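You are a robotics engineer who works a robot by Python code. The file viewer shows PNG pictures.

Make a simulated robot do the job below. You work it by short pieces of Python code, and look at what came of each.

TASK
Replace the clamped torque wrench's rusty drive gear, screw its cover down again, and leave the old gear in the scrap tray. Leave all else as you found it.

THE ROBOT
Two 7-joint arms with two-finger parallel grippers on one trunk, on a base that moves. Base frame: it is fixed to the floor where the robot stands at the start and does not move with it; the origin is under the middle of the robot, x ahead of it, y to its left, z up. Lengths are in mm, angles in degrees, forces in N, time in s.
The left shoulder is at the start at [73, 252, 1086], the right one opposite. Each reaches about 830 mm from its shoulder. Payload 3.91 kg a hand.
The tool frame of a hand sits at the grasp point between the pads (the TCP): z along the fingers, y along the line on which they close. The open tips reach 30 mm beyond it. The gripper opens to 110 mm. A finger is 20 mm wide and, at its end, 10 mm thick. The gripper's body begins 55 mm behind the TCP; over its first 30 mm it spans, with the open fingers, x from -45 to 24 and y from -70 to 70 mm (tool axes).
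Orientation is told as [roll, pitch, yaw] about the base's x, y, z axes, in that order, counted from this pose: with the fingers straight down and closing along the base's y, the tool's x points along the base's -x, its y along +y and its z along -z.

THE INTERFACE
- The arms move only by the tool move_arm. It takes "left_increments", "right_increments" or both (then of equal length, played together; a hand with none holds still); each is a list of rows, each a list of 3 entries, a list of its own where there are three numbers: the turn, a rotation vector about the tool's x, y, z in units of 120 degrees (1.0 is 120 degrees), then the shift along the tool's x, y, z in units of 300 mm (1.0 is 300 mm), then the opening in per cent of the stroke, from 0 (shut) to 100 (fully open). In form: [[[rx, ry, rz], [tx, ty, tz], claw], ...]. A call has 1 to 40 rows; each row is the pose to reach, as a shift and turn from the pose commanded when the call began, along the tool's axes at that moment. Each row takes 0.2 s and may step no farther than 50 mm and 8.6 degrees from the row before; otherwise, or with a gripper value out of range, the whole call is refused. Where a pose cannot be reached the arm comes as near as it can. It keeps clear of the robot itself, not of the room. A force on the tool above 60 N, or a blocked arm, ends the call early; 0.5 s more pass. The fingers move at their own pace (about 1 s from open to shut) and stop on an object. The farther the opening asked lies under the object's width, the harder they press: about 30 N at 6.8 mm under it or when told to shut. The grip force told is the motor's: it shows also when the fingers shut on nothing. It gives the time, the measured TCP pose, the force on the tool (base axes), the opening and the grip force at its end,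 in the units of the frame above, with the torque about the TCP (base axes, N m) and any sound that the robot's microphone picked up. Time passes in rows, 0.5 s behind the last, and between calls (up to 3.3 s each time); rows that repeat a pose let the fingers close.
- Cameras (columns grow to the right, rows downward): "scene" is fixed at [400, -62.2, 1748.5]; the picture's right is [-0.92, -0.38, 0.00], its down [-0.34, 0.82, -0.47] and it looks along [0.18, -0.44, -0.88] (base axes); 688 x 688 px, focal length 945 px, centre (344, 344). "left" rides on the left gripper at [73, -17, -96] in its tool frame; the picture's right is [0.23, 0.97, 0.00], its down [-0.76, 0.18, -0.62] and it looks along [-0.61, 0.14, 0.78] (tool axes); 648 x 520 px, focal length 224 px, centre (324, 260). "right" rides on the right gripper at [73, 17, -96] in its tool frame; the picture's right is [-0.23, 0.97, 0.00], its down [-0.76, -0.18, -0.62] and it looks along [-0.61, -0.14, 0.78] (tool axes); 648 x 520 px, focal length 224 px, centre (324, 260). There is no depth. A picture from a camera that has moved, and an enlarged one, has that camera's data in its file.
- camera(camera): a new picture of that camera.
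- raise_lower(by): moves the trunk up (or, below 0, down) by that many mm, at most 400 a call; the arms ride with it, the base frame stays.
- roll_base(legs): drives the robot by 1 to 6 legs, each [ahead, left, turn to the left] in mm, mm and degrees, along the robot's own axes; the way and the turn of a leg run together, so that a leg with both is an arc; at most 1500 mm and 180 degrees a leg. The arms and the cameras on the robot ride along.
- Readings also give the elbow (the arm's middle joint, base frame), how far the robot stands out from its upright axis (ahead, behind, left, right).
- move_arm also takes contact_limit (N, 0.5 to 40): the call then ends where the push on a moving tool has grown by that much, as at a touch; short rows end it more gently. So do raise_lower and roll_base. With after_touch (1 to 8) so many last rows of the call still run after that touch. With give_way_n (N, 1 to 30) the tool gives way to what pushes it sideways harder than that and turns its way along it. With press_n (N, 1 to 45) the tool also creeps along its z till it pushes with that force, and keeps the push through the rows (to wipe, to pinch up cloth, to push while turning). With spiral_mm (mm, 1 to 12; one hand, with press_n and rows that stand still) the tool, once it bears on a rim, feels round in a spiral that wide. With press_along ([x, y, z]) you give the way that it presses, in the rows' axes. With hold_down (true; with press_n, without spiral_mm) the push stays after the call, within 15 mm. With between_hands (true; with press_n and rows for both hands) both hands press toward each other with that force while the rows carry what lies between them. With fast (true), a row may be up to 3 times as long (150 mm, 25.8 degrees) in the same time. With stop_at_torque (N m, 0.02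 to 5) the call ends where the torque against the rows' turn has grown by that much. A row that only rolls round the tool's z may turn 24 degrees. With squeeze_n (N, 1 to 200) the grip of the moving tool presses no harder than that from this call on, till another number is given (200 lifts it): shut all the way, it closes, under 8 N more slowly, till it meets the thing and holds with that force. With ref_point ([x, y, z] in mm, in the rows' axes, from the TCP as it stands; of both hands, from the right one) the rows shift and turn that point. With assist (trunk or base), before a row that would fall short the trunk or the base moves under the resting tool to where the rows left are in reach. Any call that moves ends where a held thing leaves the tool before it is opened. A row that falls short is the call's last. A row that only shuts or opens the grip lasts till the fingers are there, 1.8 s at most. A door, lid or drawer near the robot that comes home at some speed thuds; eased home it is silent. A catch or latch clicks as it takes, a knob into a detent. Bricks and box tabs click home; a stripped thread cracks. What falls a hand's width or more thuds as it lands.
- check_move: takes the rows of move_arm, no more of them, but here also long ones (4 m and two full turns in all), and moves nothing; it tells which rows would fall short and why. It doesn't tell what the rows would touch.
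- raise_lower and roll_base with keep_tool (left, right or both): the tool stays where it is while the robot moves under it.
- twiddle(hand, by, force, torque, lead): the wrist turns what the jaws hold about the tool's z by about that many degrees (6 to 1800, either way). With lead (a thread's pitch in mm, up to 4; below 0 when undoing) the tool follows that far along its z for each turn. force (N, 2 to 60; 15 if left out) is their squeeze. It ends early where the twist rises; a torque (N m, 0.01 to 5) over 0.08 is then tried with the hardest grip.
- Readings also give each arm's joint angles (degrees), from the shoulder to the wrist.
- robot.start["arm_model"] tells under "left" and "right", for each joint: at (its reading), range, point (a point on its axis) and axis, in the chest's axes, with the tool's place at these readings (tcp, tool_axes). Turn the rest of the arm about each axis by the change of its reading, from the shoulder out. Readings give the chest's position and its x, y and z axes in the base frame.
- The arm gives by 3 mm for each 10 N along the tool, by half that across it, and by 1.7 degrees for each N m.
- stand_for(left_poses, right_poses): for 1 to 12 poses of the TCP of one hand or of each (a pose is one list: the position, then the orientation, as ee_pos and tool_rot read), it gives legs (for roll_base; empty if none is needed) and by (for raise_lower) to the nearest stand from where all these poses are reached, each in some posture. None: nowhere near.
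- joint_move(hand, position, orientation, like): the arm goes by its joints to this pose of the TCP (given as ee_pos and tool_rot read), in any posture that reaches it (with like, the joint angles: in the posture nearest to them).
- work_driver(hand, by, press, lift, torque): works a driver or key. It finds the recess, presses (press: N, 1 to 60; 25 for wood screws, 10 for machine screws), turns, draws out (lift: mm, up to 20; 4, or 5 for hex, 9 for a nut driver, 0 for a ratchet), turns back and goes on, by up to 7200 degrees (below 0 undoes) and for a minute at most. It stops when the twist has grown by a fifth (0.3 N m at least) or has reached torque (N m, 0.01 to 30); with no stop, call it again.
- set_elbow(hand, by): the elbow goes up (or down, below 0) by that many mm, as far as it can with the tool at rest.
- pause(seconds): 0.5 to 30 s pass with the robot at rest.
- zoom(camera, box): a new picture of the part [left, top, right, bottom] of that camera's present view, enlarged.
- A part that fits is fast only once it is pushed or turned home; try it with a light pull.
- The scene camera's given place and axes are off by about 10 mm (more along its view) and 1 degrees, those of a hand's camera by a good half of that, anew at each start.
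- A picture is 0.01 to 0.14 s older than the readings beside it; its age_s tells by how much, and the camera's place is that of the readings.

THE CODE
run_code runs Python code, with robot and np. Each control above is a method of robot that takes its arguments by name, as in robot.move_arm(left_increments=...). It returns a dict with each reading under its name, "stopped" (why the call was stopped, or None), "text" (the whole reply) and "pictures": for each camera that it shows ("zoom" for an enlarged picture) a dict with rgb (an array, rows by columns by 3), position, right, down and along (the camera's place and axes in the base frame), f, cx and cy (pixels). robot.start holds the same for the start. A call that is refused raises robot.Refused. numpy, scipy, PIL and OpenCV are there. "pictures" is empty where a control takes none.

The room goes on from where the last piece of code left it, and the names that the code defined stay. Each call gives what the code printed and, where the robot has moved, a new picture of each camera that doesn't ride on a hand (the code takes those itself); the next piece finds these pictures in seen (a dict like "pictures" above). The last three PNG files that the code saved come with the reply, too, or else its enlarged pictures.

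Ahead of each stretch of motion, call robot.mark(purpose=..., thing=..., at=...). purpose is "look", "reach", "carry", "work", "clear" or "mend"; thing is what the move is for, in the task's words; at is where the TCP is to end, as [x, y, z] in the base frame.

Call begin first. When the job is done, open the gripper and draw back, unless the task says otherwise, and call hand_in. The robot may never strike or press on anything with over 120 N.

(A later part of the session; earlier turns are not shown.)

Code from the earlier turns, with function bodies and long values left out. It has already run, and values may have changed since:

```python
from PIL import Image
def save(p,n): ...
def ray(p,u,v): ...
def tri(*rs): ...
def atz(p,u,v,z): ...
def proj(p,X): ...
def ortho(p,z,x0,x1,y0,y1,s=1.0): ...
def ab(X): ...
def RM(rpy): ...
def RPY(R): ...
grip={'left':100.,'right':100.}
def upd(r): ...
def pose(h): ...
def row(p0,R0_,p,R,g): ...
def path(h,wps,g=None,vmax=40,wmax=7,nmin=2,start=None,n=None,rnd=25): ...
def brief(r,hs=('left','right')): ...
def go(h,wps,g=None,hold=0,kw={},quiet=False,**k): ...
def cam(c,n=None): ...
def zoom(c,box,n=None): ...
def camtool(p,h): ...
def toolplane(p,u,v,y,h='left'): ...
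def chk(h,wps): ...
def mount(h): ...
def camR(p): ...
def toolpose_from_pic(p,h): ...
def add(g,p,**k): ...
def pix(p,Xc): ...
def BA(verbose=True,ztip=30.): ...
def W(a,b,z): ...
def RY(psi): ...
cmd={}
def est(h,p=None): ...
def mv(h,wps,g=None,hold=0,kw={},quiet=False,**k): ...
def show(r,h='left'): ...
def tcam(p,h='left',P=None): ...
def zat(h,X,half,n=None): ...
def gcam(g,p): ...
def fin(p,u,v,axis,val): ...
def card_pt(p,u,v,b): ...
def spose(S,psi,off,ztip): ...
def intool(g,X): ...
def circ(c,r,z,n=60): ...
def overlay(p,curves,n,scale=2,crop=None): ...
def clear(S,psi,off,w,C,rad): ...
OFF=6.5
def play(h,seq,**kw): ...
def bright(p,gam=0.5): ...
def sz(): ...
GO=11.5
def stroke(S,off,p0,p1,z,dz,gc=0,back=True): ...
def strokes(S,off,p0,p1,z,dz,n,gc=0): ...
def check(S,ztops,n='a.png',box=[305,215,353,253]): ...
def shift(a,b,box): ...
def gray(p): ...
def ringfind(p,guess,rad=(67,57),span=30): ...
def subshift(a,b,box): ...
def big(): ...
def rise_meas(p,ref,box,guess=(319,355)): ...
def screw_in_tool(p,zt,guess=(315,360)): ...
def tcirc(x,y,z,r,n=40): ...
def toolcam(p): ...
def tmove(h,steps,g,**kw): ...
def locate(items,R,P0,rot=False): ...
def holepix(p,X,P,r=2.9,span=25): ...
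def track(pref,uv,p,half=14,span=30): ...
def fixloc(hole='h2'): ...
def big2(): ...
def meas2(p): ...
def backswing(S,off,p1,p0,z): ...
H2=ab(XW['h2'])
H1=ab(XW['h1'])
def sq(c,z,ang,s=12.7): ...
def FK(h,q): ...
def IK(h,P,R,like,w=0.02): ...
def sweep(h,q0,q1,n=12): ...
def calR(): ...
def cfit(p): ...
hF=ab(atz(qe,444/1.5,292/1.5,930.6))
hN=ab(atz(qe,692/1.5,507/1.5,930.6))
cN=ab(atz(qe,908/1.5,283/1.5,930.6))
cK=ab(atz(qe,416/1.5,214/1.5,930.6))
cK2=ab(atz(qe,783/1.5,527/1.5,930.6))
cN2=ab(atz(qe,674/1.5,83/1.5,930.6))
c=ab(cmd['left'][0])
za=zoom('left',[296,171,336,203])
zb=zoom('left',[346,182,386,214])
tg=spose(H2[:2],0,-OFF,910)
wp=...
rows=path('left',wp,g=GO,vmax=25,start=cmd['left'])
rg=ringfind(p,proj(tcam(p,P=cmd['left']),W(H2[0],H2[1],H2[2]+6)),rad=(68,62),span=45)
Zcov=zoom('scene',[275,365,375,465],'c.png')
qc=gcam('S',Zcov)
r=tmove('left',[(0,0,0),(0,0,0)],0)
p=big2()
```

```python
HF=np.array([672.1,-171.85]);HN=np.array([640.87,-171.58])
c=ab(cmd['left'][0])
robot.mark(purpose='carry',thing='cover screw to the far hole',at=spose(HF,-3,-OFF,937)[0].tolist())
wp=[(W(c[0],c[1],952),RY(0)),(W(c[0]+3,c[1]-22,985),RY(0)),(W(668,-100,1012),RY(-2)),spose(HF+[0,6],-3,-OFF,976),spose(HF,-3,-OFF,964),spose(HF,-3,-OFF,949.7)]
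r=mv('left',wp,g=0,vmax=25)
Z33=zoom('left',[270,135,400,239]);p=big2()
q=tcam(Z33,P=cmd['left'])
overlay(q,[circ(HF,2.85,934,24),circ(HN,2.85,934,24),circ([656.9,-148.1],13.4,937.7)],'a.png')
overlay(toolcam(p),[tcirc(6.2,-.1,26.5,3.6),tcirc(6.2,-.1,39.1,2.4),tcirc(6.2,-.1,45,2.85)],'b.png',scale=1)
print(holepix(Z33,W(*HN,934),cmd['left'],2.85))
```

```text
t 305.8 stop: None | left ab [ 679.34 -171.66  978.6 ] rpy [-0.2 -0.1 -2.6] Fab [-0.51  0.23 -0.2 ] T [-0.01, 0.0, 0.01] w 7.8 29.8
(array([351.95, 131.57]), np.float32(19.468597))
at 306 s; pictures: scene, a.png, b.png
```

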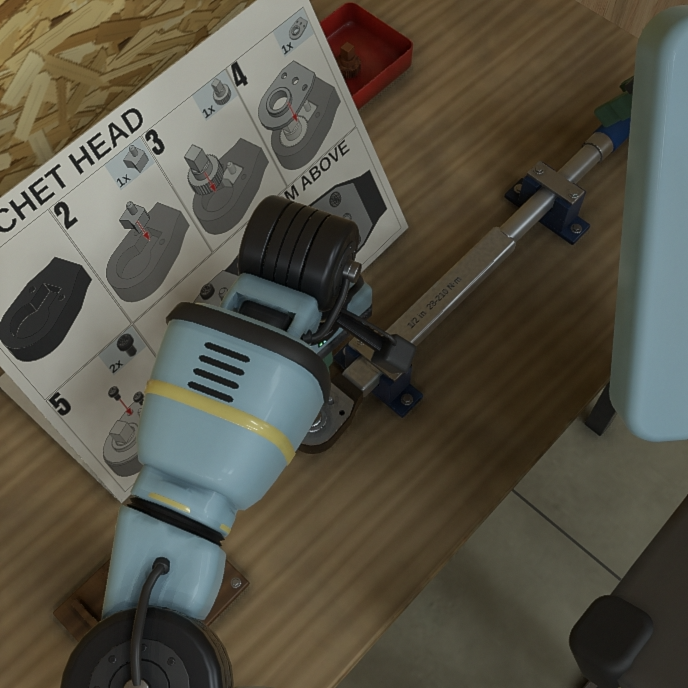

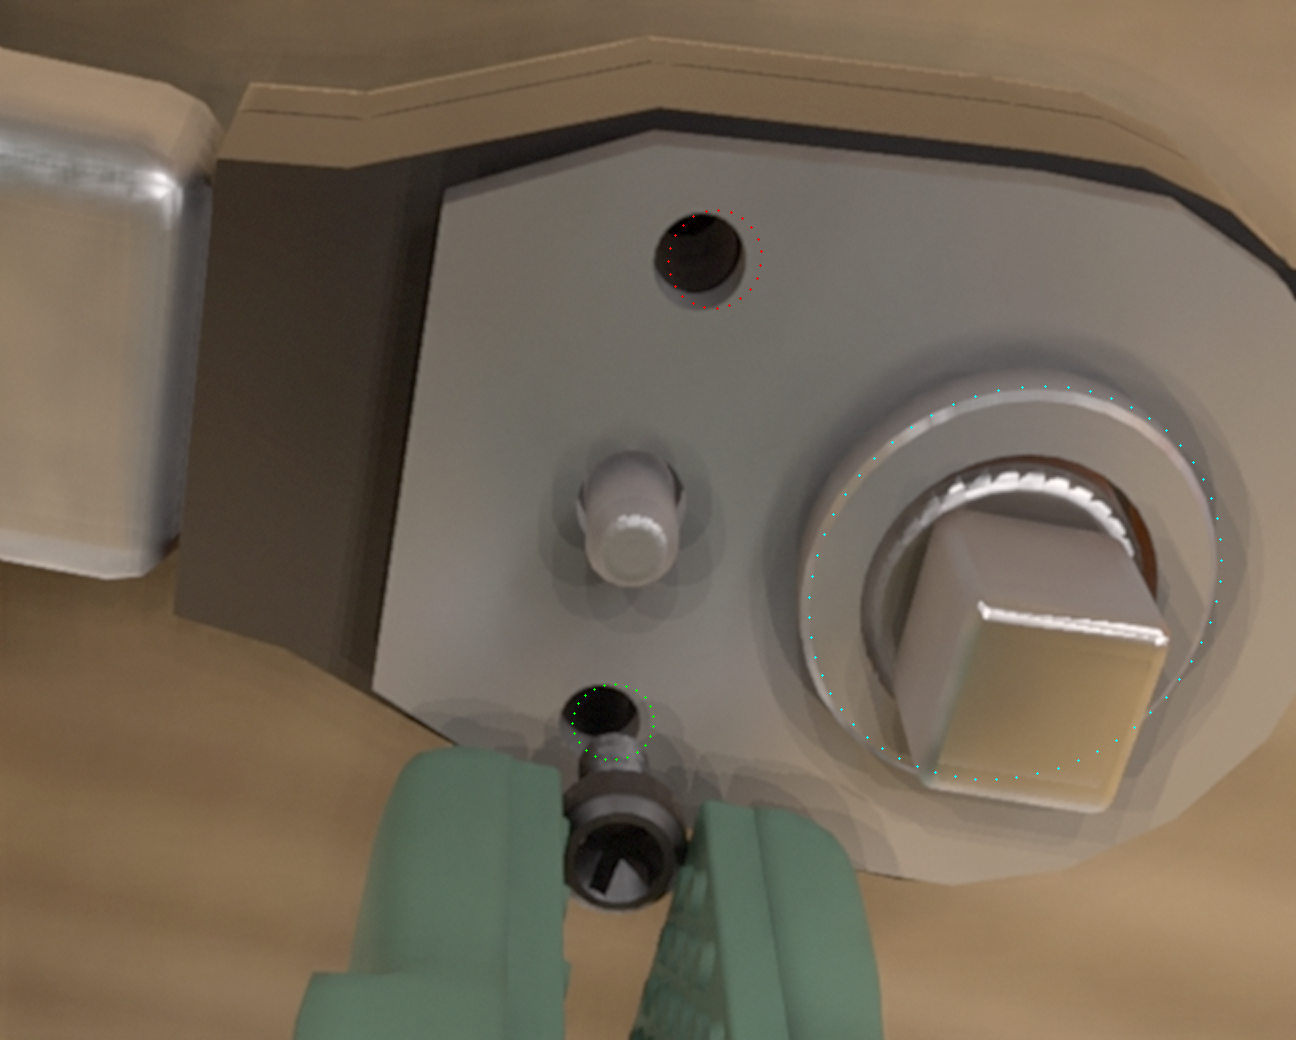

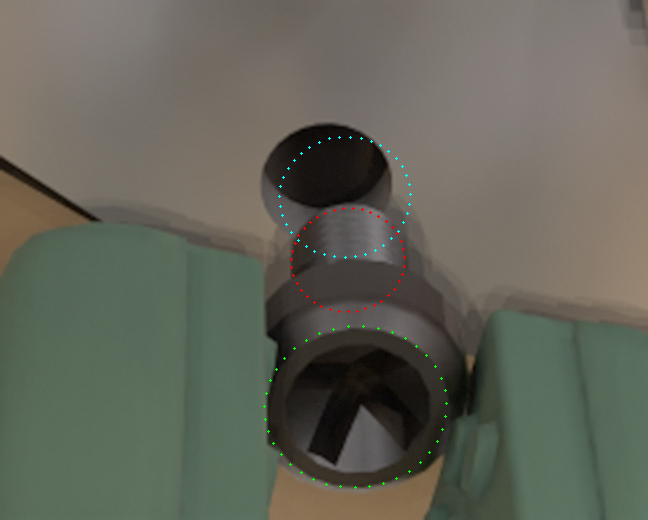

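```python
it=[(Z33,W(*HN,934),(700/2,260.5/2)),(Z33,W(*cN),(216/2,159/2)),(Z33,W(*cN2),(175/2,612/2)),(Z33,W(*cK2),(659/2,107/2)),(p,W(*HF,934),(327,183))]
P,R,e=locate(it,cmd['left'][1],cmd['left'][0],True);print(ab(P),ab(cmd['left'][0]),e)
hz=(R.T@(W(*HF,934)-P))[2];h=fin(p,327,183,2,hz);print(h)
dx,dy=h[0]-6.3,h[1]+0.1
r=tmove('left',[(dx,dy,(hz-42.8)*.5),(dx,dy,hz-42.8)],0);show(r)
p=big2();overlay(toolcam(p),[tcirc(6.3,-.1,42.8,2.85)],'b.png',scale=1)
```

```text
[ 678.38 -171.22  979.72] [ 678.59 -172.19  979.7 ] [-0.1 -0.6  2.3  0.9  0.3  0.8 -0.8 -2.1 -0.6  0.4]
[ 6.38 -0.94 45.7 ]
t 306.6 stop: None | left ab [ 679.88 -171.67  975.7 ] rpy [-0.2 -0.1 -2.6] Fab [ 0.84  0.32 -0.3 ] T [-0.01, 0.01, 0.01] w 7.8 30.5
at 307 s; pictures: scene, b.png
```

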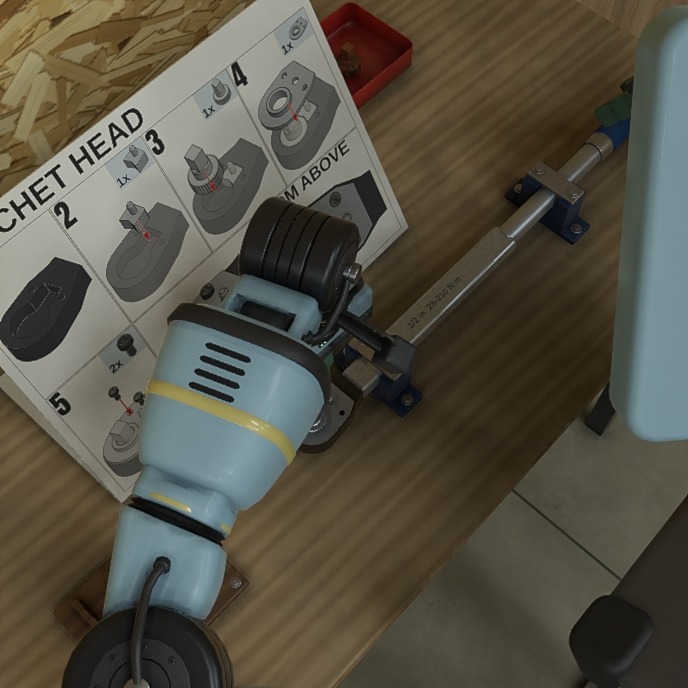

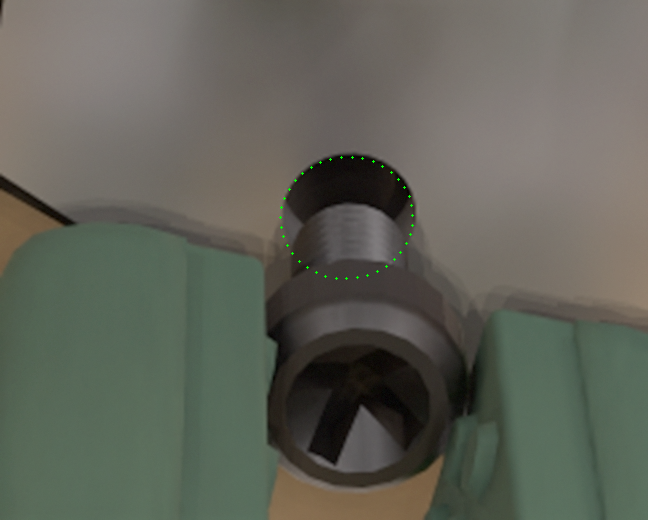

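```python
r=tmove('left',[(0,0,d) for d in (1,2,3,4.2,5.5,7,8.2,9.2,10,10.6)],0,contact_limit=5);show(r);print(ab(cmd['left'][0]))
p=big2();Z34=zoom('left',[270,135,400,239])
Image.fromarray(np.concatenate([bright(p,.6),bright(Z34,.6)],1)).save('b.png')
```

```text
t 309.0 stop: stopped in row 10 (left hand): the force on the tool changed by as much as was asked; the commanded pose now lies on the row's line, as far along as the tool got | left ab [ 679.26 -172.87  967.  ] rpy [-0.2  0.  -2.6] Fab [-1.19  0.62  0.5 ] T [0.01, 0.06, -0.04] w 7.8 29.8
  > stopped in row 10 (left hand): the force on the tool changed by as much as was asked; the commanded pose now lies on the row's line, as far along as the tool got
[ 678.47 -173.03  967.07]
at 309 s; pictures: scene, b.png
```

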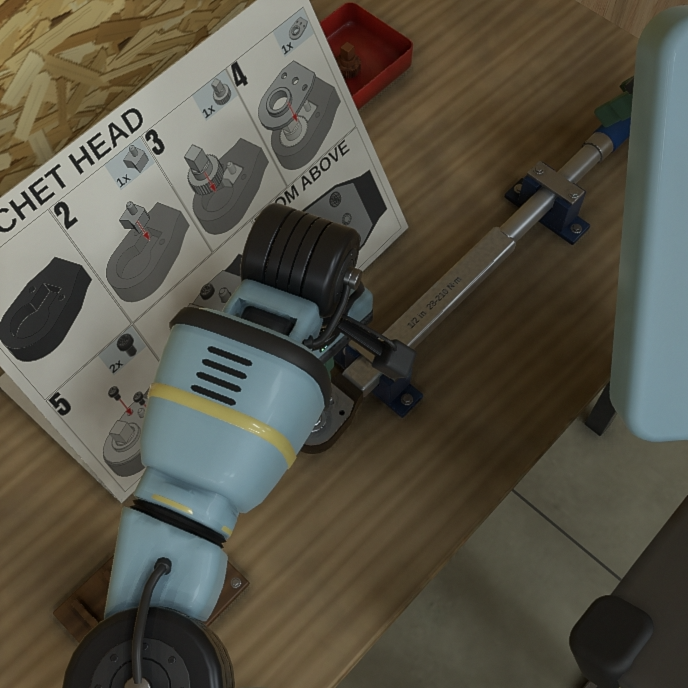

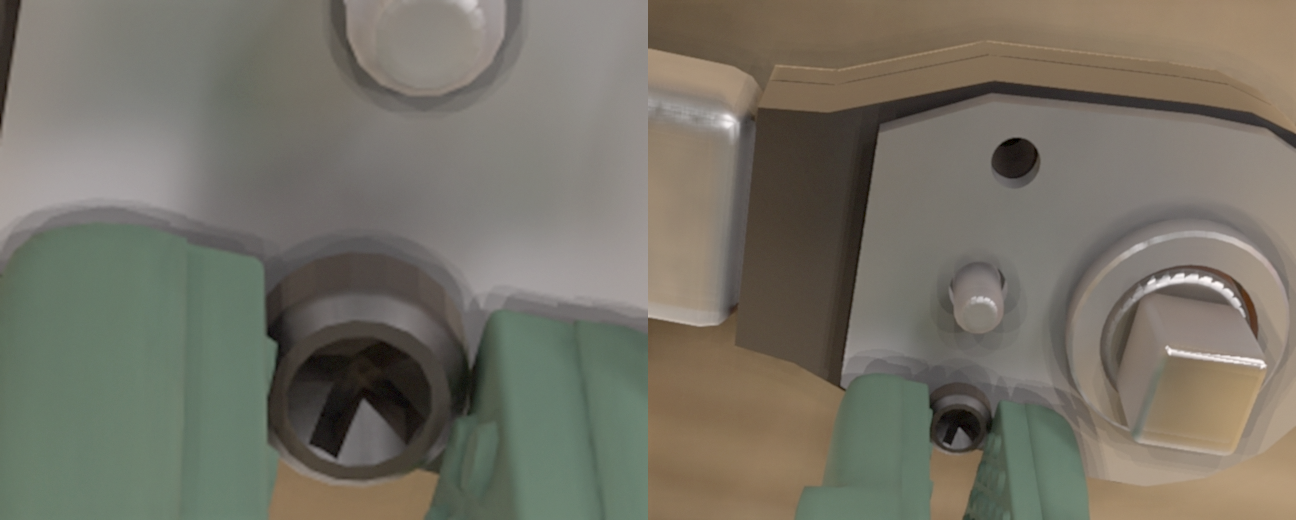

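```python
SFc=np.array([672.0,-172.6]);ZT=936.2
robot.mark(purpose='work',thing='far cover screw (run in)',at=spose(SFc,-3,-OFF,934.6)[0].tolist())
r=play('left',[(*spose(SFc,q_,-OFF,ZT),0) for q_ in (-4,-9,-16,-24,-32,-40,-48,-55,-55)],stop_at_torque=0.5);show(r)
dz=-0.8*53/360
r=play('left',backswing(SFc,-OFF,-55,-2,ZT)+stroke(SFc,-OFF,-2,-55,ZT,dz)+stroke(SFc,-OFF,-2,-55,ZT+dz,dz),fast=True);show(r);ZT+=2*dz;turnF=158
def hmeasF():
    p=big2();Z=zoom('left',[270,135,400,239])
    rg=ringfind(p,(355,405),rad=(71,64),span=48)
    hp,s=holepix(Z,W(*HN,934),cmd['left'],2.85)
    P,R=cmd['left'];zt=P[2]-934
    n=fin(Z,*hp,2,zt);ax=n+R.T@(W(*HF,0)-W(*HN,0))
    o=fin(p,rg[1]+.5,rg[2]+.5,0,ax[0])
    return p,round(float(zt-o[2]),2),fin(p,rg[1]+.5,rg[2]+.5,2,26.5).round(2),round(float(rg[0]),1)
m=hmeasF();print(turnF,m[1:]);hist=[m[0]]
for k in range(2):
    ZT=strokes(SFc,-OFF,-2,-55,ZT,dz,3);turnF+=159
    m=hmeasF();print(turnF,round(ZT,2),m[1:]);hist.append(m[0]);SFc[1]+=0.4*m[2][1]
Image.fromarray(np.concatenate([bright(z)[:,150:560] for z in hist],1)).save('a.png')
```

```text
t 311.0 stop: None | left ab [ 675.91 -177.64  967.4 ] rpy [ -0.2  -0.2 -54.8] Fab [-0.59 -0.43  3.  ] T [-0.02, 0.05, 0.02] w 7.8 30.2
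t 318.0 stop: None | left ab [ 679.94 -171.55  966.4 ] rpy [-0.2  0.1 -1.7] Fab [ 0.28  0.11 -0.1 ] T [0.0, 0.04, -0.02] w 13.0 0.0
158 (5.8, array([ 7.14, -0.54, 26.5 ]), 16.4)
t 327.1 stop: None | left ab [ 679.41 -172.7   965.6 ] rpy [-0.3  0.1 -1.7] Fab [ 0.35 -0.94 -0.1 ] T [0.01, 0.0, 0.0] w 13.0 0.3
317 935.61 (5.5, array([ 6.25, -0.44, 26.5 ]), 17.9)
t 335.4 stop: None | left ab [ 679.35 -172.83  965.2 ] rpy [-0.1  0.1 -1.9] Fab [-0.54  0.01 -0.1 ] T [0.01, -0.01, 0.01] w 13.0 0.0
476 935.26 (5.28, array([ 6.2 , -0.47, 26.5 ]), 18.4)
at 335 s; pictures: scene, a.png
```

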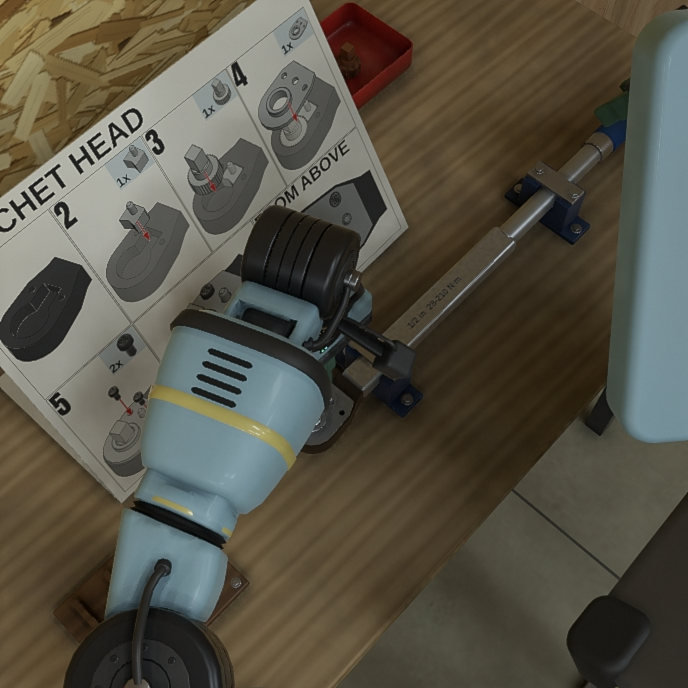

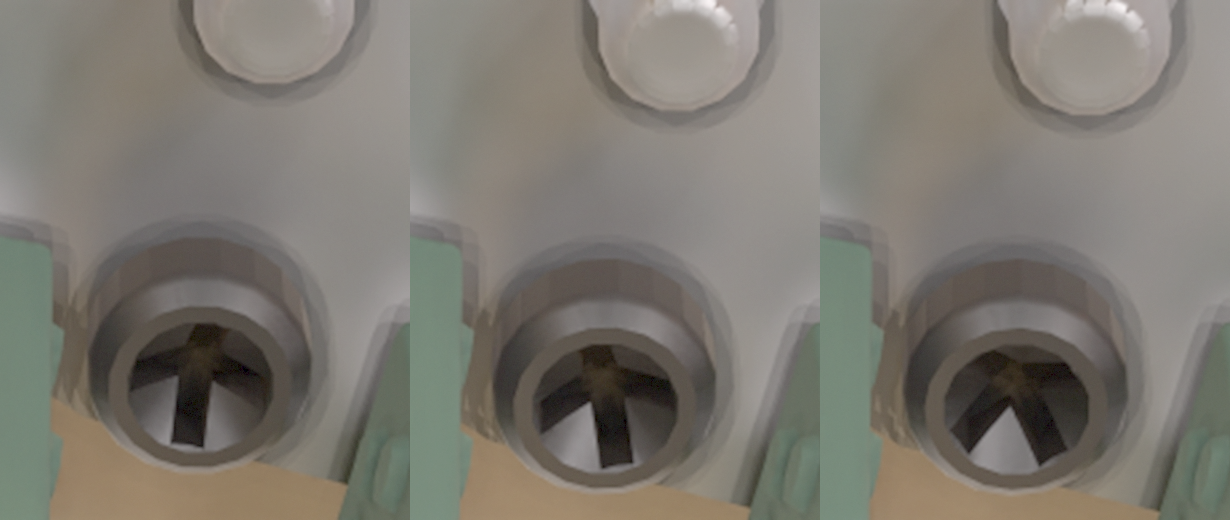

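```python
ZTF=ZT;print(SFc,ZTF)
c=ab(cmd['left'][0]);tg=spose(H1[:2],1,OFF,910)
robot.mark(purpose='reach',thing='cover screw in the block',at=spose(H1[:2],1,OFF,903)[0].tolist())
wp=[(W(c[0],c[1],992),RY(-2)),(W(c[0]-2,c[1]+16,1003),RY(-2)),(W(630,25,985),RY(0)),(W(620,73,965),RY(1)),spose(H1[:2],1,OFF,922),tg]
r=mv('left',wp,g=GO,vmax=25)
p=big();overlay(tcam(p,P=cmd['left']),[circ(H1,3.6,H1[2]+6,40)],'a.png',scale=1)
rg=ringfind(p,proj(tcam(p,P=cmd['left']),W(H1[0],H1[1],H1[2]+6)),rad=(64,55),span=45);zz=est('left',p)[0][2]-H1[2]-6;t_=fin(p,rg[1]+.5,rg[2]+.5,2,zz);print(rg,t_)
```

```text
[ 672.   -172.96] 935.257777777778
t 338.9 stop: None | left ab [618.89  80.54 939.7 ] rpy [-0.4  0.   0.9] Fab [-0.21  0.56  0.2 ] T [-0.03, 0.0, -0.01] w 13.0 0.0
(np.float32(21.124773), np.float64(308.49883572598947), np.float64(272.24262876071356)) [-5.96 -0.38 32.94]
at 339 s; pictures: scene, a.png
```

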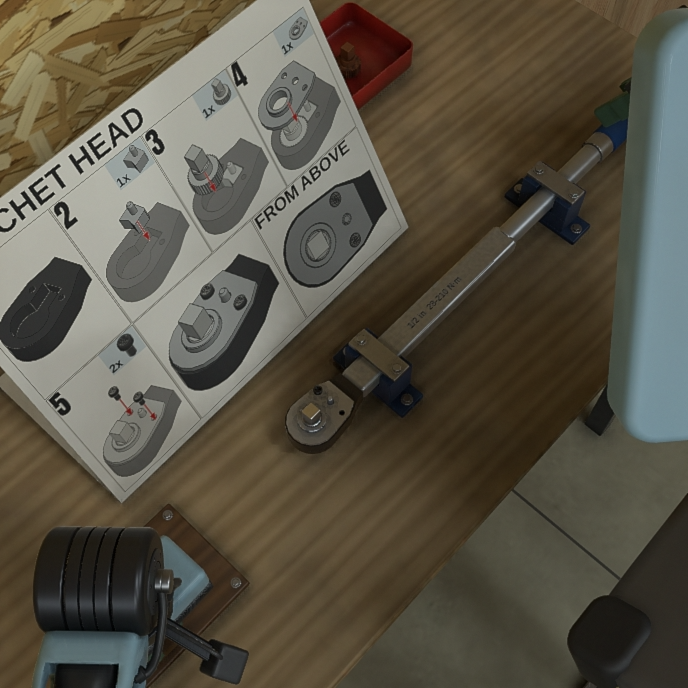

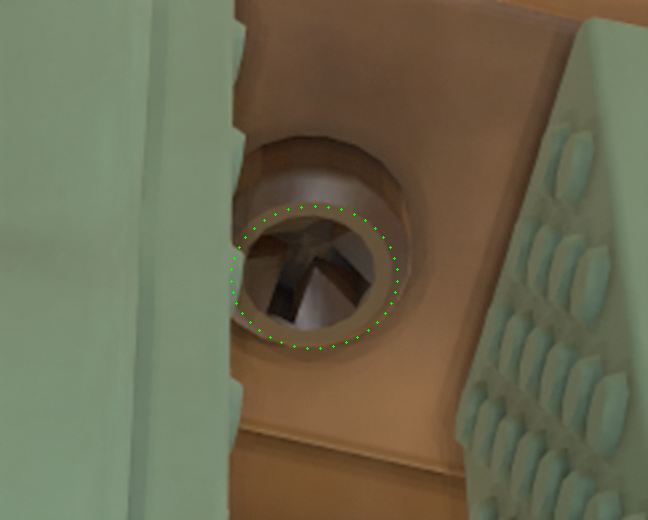

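```python
r=tmove('left',[(0.4,-.2,3),(0.4,-.2,5.6),(0.4,-.2,6.6)],GO,contact_limit=5);show(r)
r=tmove('left',[(0,0,0),(0,0,0)],0);show(r)
c=ab(cmd['left'][0])
robot.mark(purpose='carry',thing='cover screw to the near hole',at=spose(HN,52,OFF,937)[0].tolist())
wp=[(W(c[0],c[1],952),RY(1)),(W(c[0]+1,c[1]-22,985),RY(6)),(W(630,-100,1012),RY(40)),spose(HN+[0,6],52,OFF,976),spose(HN,52,OFF,964),spose(HN,52,OFF,949.7)]
r=mv('left',wp,g=0,vmax=25)
Z35=zoom('left',[230,150,390,278]);p=big()
q=tcam(Z35,P=cmd['left'])
overlay(q,[circ(HN,2.85,934,24),circ(HF,3.6,939.3,24),[W(*cN),W(*cN2),W(*cK),W(*cK2)]],'a.png')
overlay(toolcam(p),[tcirc(-6.4,-.2,26.5,3.6),tcirc(-6.4,-.2,39.1,2.4),tcirc(-6.4,-.2,45.5,2.85)],'b.png',scale=1)
```

```text
t 339.7 stop: None | left ab [618.72  79.84 934.2 ] rpy [-0.4  0.   0.9] Fab [-0.57  0.11  0.4 ] T [-0.02, 0.03, 0.0] w 13.0 0.1
t 340.5 stop: None | left ab [618.04  79.37 932.4 ] rpy [-0.4  0.   0.9] Fab [-0.54 -0.84  0.  ] T [0.01, 0.0, 0.0] w 8.1 30.2
t 344.0 stop: None | left ab [ 639.13 -176.34  978.2 ] rpy [-0.2  0.1 52.1] Fab [-0.49  0.46  0.1 ] T [-0.01, -0.02, 0.01] w 8.1 30.3
at 344 s; pictures: scene, a.png, b.png
```

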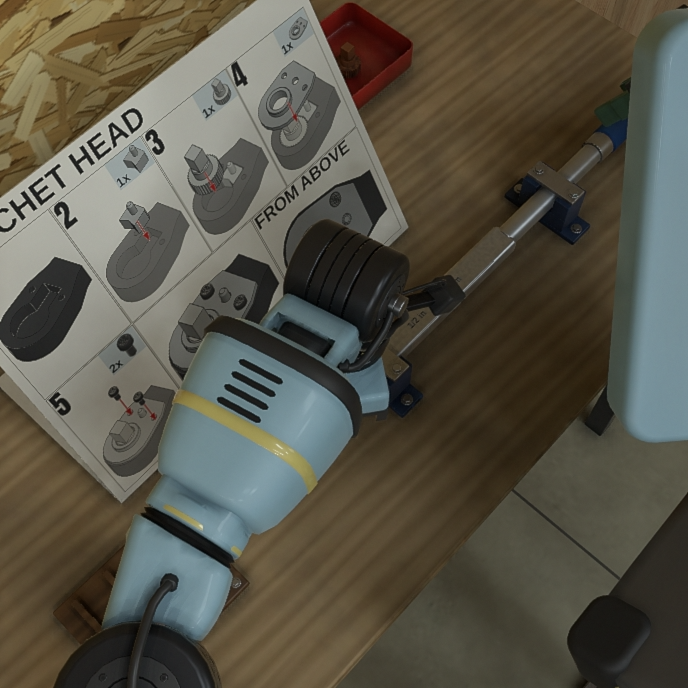

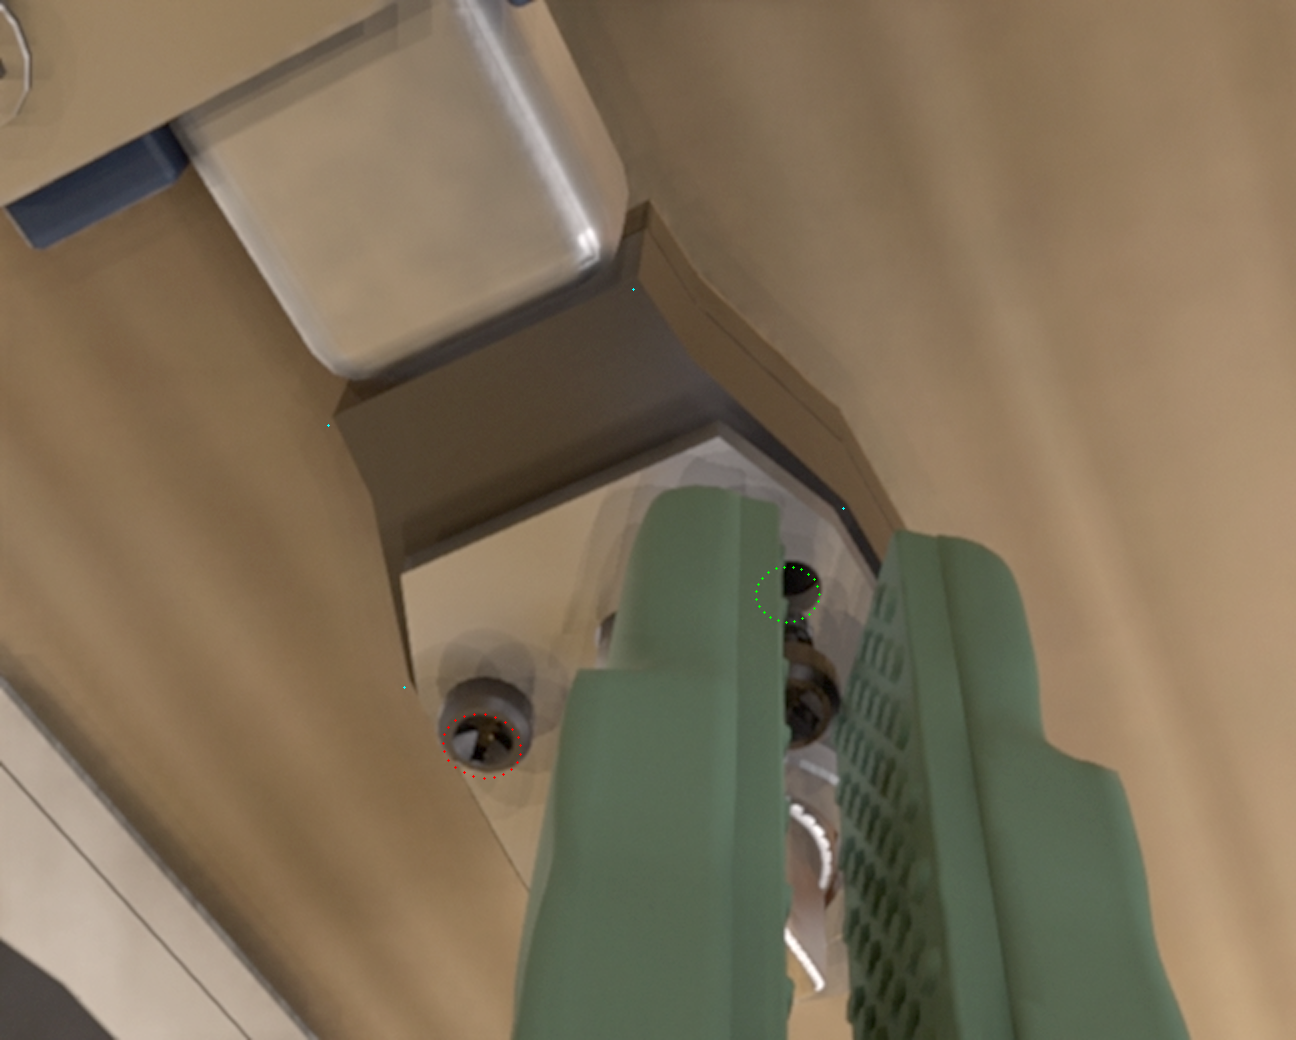

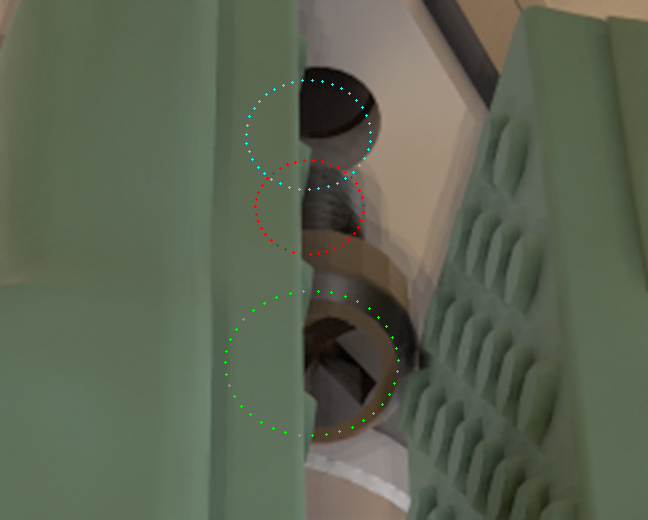

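```python
it=[(Z35,W(*cN),(639/2,282/2)),(Z35,W(*cN2),(334/2,414/2)),(Z35,W(*HF,939.3),(483/2,740/2)),(p,W(*HN,934),(318,121))]
P,R,e=locate(it,cmd['left'][1],cmd['left'][0],True);print(ab(P),ab(cmd['left'][0]),e)
hz=(R.T@(W(*HN,934)-P))[2];hz=0.6*hz+0.4*(est('left',p)[0][2]-934);h=fin(p,318,121,2,hz);print(h)
dx,dy=h[0]+6.55,h[1]+0.15
r=tmove('left',[(dx,dy,(hz-42.8)*.5),(dx,dy,hz-42.8)],0);show(r)
p=big();overlay(toolcam(p),[tcirc(-6.55,-.15,42.8,2.85)],'b.png',scale=1)
```

```text
[ 637.31 -176.34  980.2 ] [ 636.87 -176.7   979.7 ] [-0.4 -0.5 -0.7  0.9  0.8 -0.8  0.1  0.1]
[-5.62  0.07 45.6 ]
t 344.6 stop: None | left ab [ 637.26 -177.89  976.1 ] rpy [-0.1  0.1 51.9] Fab [0.64 0.56 0.3 ] T [0.0, 0.01, -0.01] w 8.1 29.6
at 345 s; pictures: scene, b.png
```

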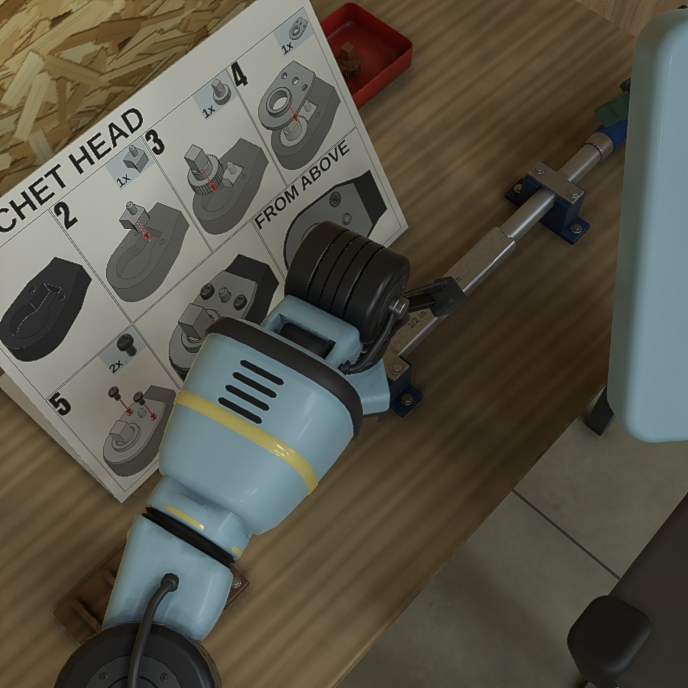

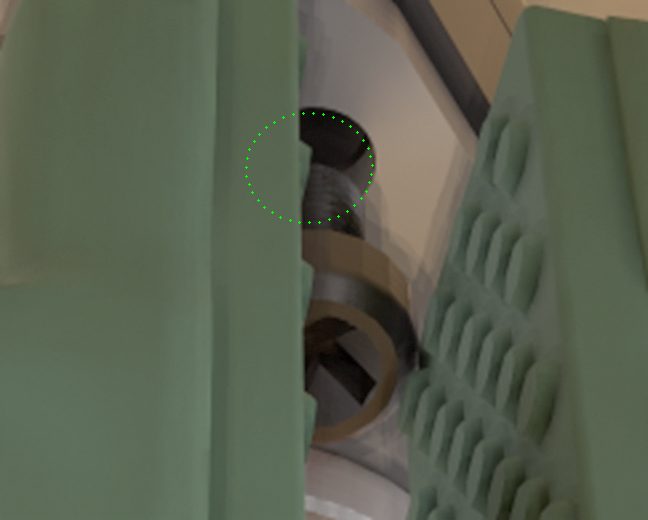

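```python
r=tmove('left',[(0.15,0,d) for d in (1,2,3,4.2,5.5,7,8.2,9.2,10,10.8,11.4)],0,contact_limit=5);show(r);print(ab(cmd['left'][0]))
p=big();Z36=zoom('left',[230,150,390,278])
Image.fromarray(np.concatenate([bright(p,.6),bright(Z36,.6)],1)).save('b.png')
```

```text
t 346.9 stop: None | left ab [ 636.87 -177.72  968.1 ] rpy [-0.3  0.1 52.1] Fab [0.82 0.09 4.6 ] T [0.03, -0.03, -0.02] w 7.7 29.9
[ 636.03 -177.42  965.5 ]
at 347 s; pictures: scene, b.png
```

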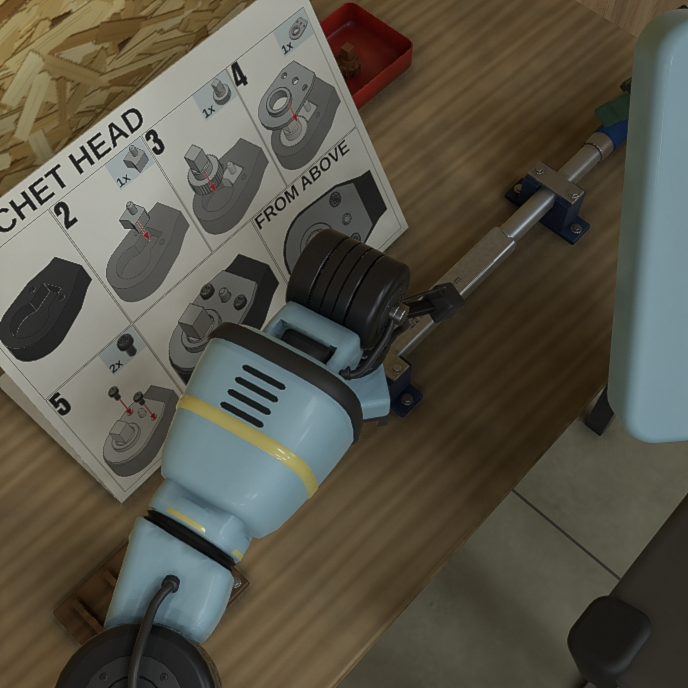

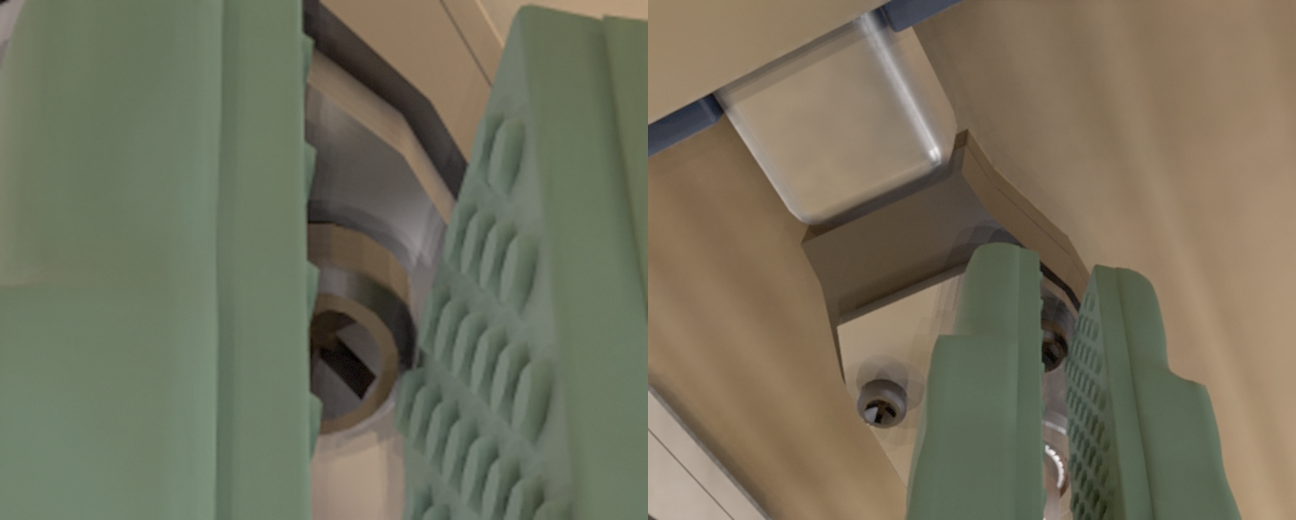

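```python
SNc=np.array([640.15,-172.2]);ZT=936.2
robot.mark(purpose='work',thing='near cover screw (run in)',at=spose(SNc,2,OFF,934.3)[0].tolist())
r=play('left',[(*spose(SNc,q_,OFF,ZT),0) for q_ in (51,47,40,32,24,16,8,2,2)],stop_at_torque=0.5);show(r)
def hmeasN():
    p=big();Z=zoom('left',[230,150,390,278])
    rg=ringfind(p,(315,360),span=48) if False else None
    return p,Z
seq=backswing(SNc,OFF,2,55,ZT)+stroke(SNc,OFF,55,2,ZT,dz)+stroke(SNc,OFF,55,2,ZT+dz,dz);ZT+=2*dz;turnN=156
r=play('left',seq,fast=True);show(r)
def measN(ref):
    p=big();rg=ringfind(p,(315,360),span=48);u,s=track(ref,(400,130),p,45,45)
    return p,round(float(rg[2]-u[1]),1),round(float(rg[1]-u[0]),1),fin(p,rg[1]+.5,rg[2]+.5,2,26.5).round(2),round(float(rg[0]),1),round(s,2)
refN=big();m=measN(refN);print(turnN,m[1:]);hist=[m[0]]
for k in range(3):
    SNc=SNc+0.4*(m[3][1]+.1)*np.array([-np.sin(np.radians(55)),np.cos(np.radians(55))])
    ZT=strokes(SNc,OFF,55,2,ZT,dz,3);turnN+=159
    m=measN(refN);print(turnN,round(ZT,2),m[1:]);hist.append(m[0])
Image.fromarray(np.concatenate([bright(z)[:,200:520] for z in hist],1)).save('a.png')
```

```text
t 348.9 stop: None | left ab [ 634.12 -172.66  966.1 ] rpy [-0.2  0.1  2.1] Fab [ 0.36 -0.4   6.8 ] T [-0.04, -0.04, 0.0] w 7.7 29.8
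t 356.6 stop: None | left ab [ 637.96 -175.5   964.7 ] rpy [-0.2  0.1 55. ] Fab [-0.22 -0.83  1.  ] T [-0.04, -0.01, 0.0] w 12.7 0.1
156 (249.0, -91.0, array([-7.15, -0.12, 26.5 ]), 17.7, 1.0)
t 365.5 stop: None | left ab [ 637.63 -175.19  964.7 ] rpy [-0.3  0.  55.4] Fab [0.54 0.84 0.  ] T [-0.03, 0.01, 0.05] w 12.6 0.1
315 935.61 (242.6, -81.7, array([-6.76, -0.17, 26.5 ]), 18.0, 1.0)
t 374.1 stop: None | left ab [ 637.74 -176.33  965.4 ] rpy [ 0.   0.1 55.2] Fab [0.37 0.14 0.5 ] T [0.02, 0.0, 0.03] w 12.7 0.0
474 935.26 (221.3, -90.2, array([-6.07, -0.98, 26.5 ]), 16.5, 1.0)
t 383.0 stop: None | left ab [ 637.54 -176.93  964.  ] rpy [-0.1  0.1 55.1] Fab [-0.41 -0.05  0.3 ] T [0.0, -0.01, 0.0] w 12.7 0.1
633 934.9 (215.2, -90.1, array([-6.28,  0.1 , 26.5 ]), 15.6, 0.99)
at 383 s; pictures: scene, a.png
```

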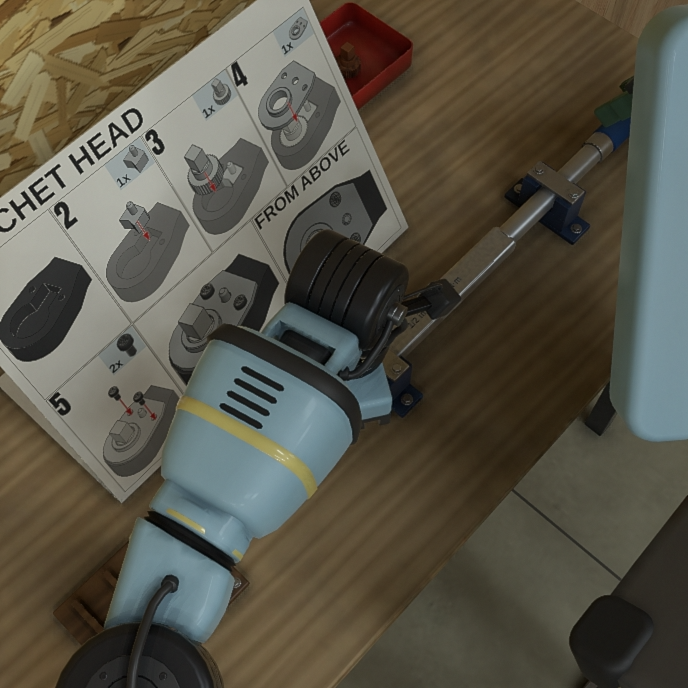

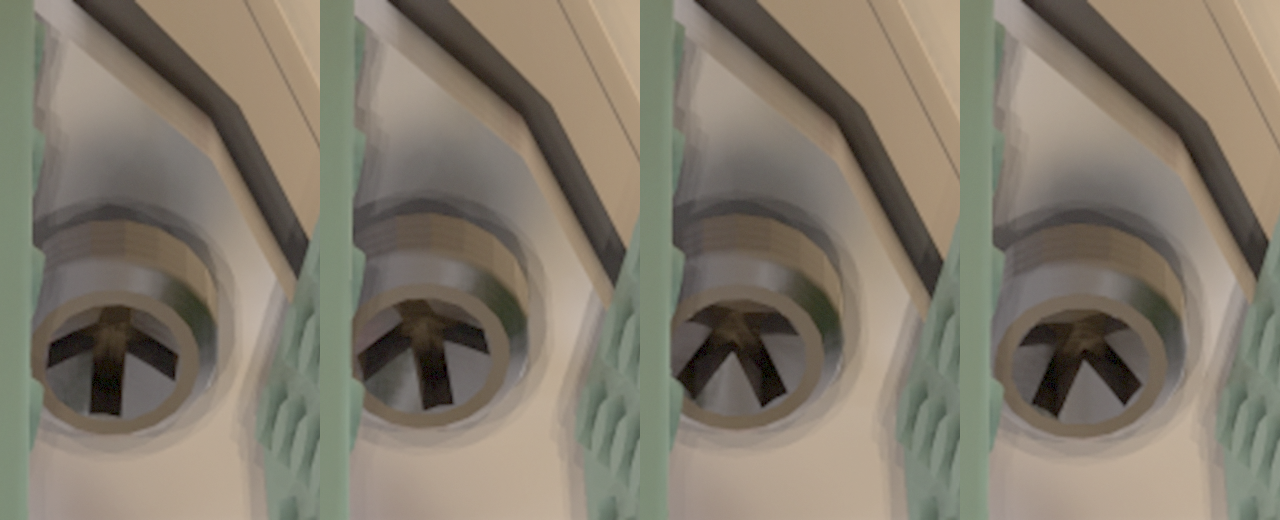

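```python
def batch(S,off,p0,p1,z,n,first_back,zmin=934.5):
    seq=[]
    for i in range(n):
        z2=max(zmin,z+dz)
        if i>0 or first_back: seq+=backswing(S,off,p1,p0,z)
        seq+=stroke(S,off,p0,p1,z,z2-z,back=False);z=z2
    r=play('left',seq,fast=True);show(r);return z,r
hist=[]
for k in range(4):
    ZT,r=batch(SNc,OFF,55,2,ZT,3,k>0);turnN+=159;print(turnN,round(ZT,2));hist.append(big())
    if r['stopped'] or r['left_ft_torque'][2]>0.09: break
Image.fromarray(np.concatenate([bright(z)[:,250:570] for z in hist],1)).save('a.png')
```

```text
t 390.6 stop: None | left ab [ 635.19 -172.37  964.7 ] rpy [0.1 0.2 2.2] Fab [-0.92  1.04  0.6 ] T [0.11, -0.02, 0.03] w 7.6 30.1
792 934.55
t 398.8 stop: None | left ab [ 635.25 -172.24  964.7 ] rpy [-0.1  0.   2. ] Fab [ 0.66  1.1  -0.3 ] T [-0.01, -0.05, 0.05] w 7.6 30.0
951 934.5
t 407.4 stop: None | left ab [ 635.03 -172.22  964.8 ] rpy [-0.2  0.   2. ] Fab [-1.37 -0.62 -0.7 ] T [0.04, 0.01, 0.01] w 7.7 30.3
1110 934.5
t 416.1 stop: None | left ab [ 634.8  -171.34  964.7 ] rpy [-0.3  0.2  1.9] Fab [-0.98 -0.79  0.1 ] T [0.01, 0.1, -0.02] w 7.3 30.0
1269 934.5
at 416 s; pictures: scene, a.png
```

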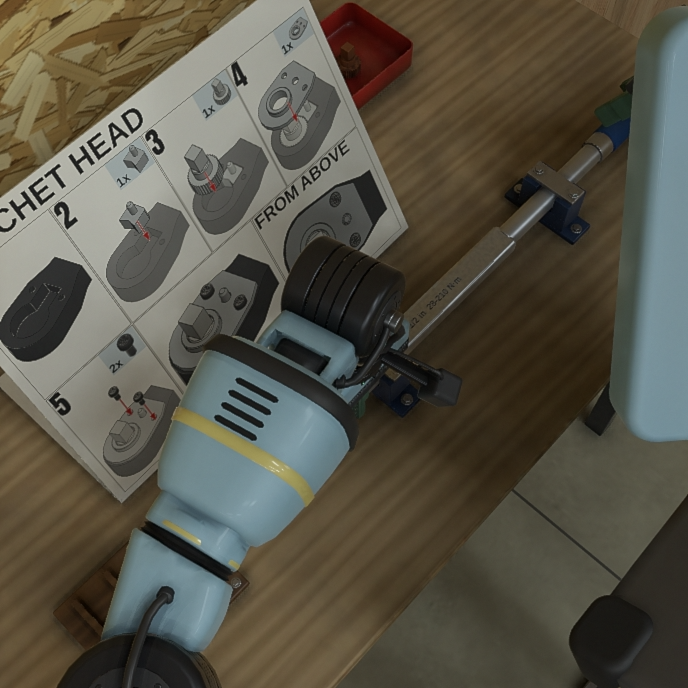

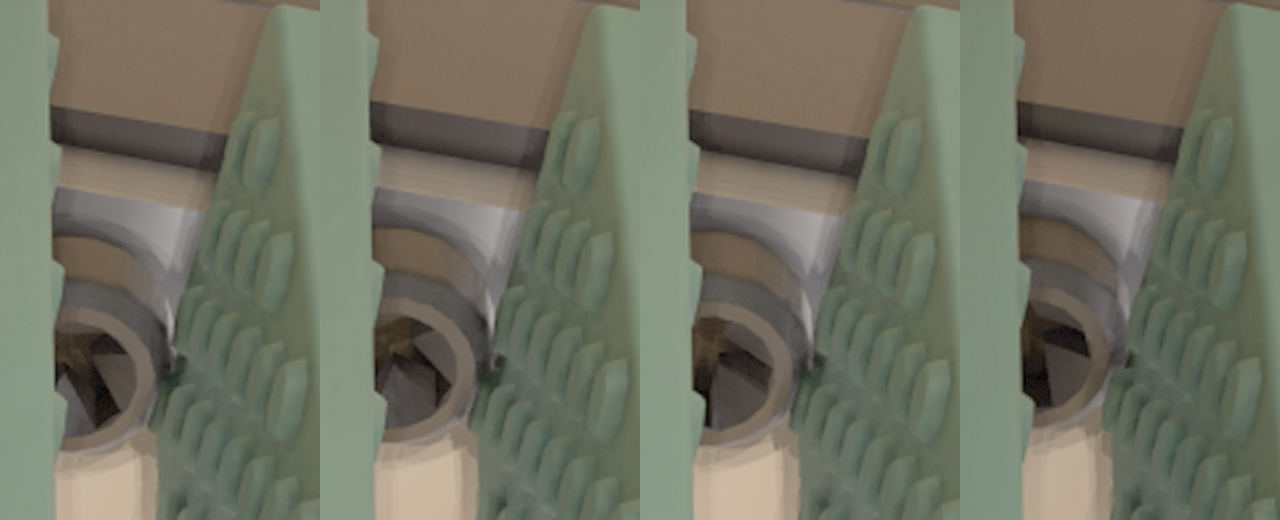

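```python
ZT=934.3;hist=[]
def tight(S,off,p0,p1,z,lim=0.6):
    r=play('left',backswing(S,off,p1,p0,z)+[(*spose(S,p0,off,z),0)],fast=True)
    a=[p0+(p1-p0)*f for f in (.1,.25,.4,.55,.7,.85,1,1)]
    r=play('left',[(*spose(S,x,off,z),0) for x in a],stop_at_torque=lim);show(r);return r
robot.mark(purpose='work',thing='near cover screw (tighten)',at=spose(SNc,2,OFF,ZT)[0].tolist())
for k in range(7):
    r=tight(SNc,OFF,55,2,ZT);turnN+=53;hist.append(big());print(turnN)
    if r['stopped'] or r['left_ft_torque'][2]>0.09: break
Image.fromarray(np.concatenate([bright(z)[:,280:460] for z in hist],1)).save('a.png')
```

```text
t 419.7 stop: None | left ab [ 635.47 -172.26  963.9 ] rpy [-0.4  0.   2.1] Fab [ 0.25 -0.66 -0.3 ] T [0.04, 0.02, -0.03] w 7.8 29.8
1322
t 423.7 stop: None | left ab [ 634.71 -171.37  964.3 ] rpy [0.  0.1 1.9] Fab [-3.24  0.39 -0.4 ] T [0.04, 0.09, 0.03] w 7.9 30.0
1375
t 427.2 stop: None | left ab [ 636.04 -171.51  964.3 ] rpy [-0.4 -0.2  1.8] Fab [ 4.19 -1.21  1.6 ] T [-0.08, -0.05, 0.01] w 7.3 30.4
1428
t 431.3 stop: None | left ab [ 634.72 -173.4   964.1 ] rpy [-0.1 -0.1  2. ] Fab [ 1.06 -1.42  4.  ] T [-0.04, -0.02, 0.04] w 7.5 30.0
1481
t 435.5 stop: None | left ab [ 634.3  -171.42  963.9 ] rpy [-0.5  0.   1.9] Fab [-1.   -1.33  0.4 ] T [0.0, 0.03, 0.02] w 8.0 30.2
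1534
t 439.0 stop: None | left ab [ 635.11 -171.01  965.3 ] rpy [-0.2  0.2  1.8] Fab [-0.18 -2.09  1.2 ] T [-0.08, -0.01, 0.02] w 7.4 29.9
1587
t 443.3 stop: None | left ab [ 634.87 -171.52  963.4 ] rpy [-0.4  0.   2.2] Fab [ 0.49 -0.46  0.2 ] T [0.08, 0.01, 0.02] w 7.8 29.9
1640
at 443 s; pictures: scene, a.png
```

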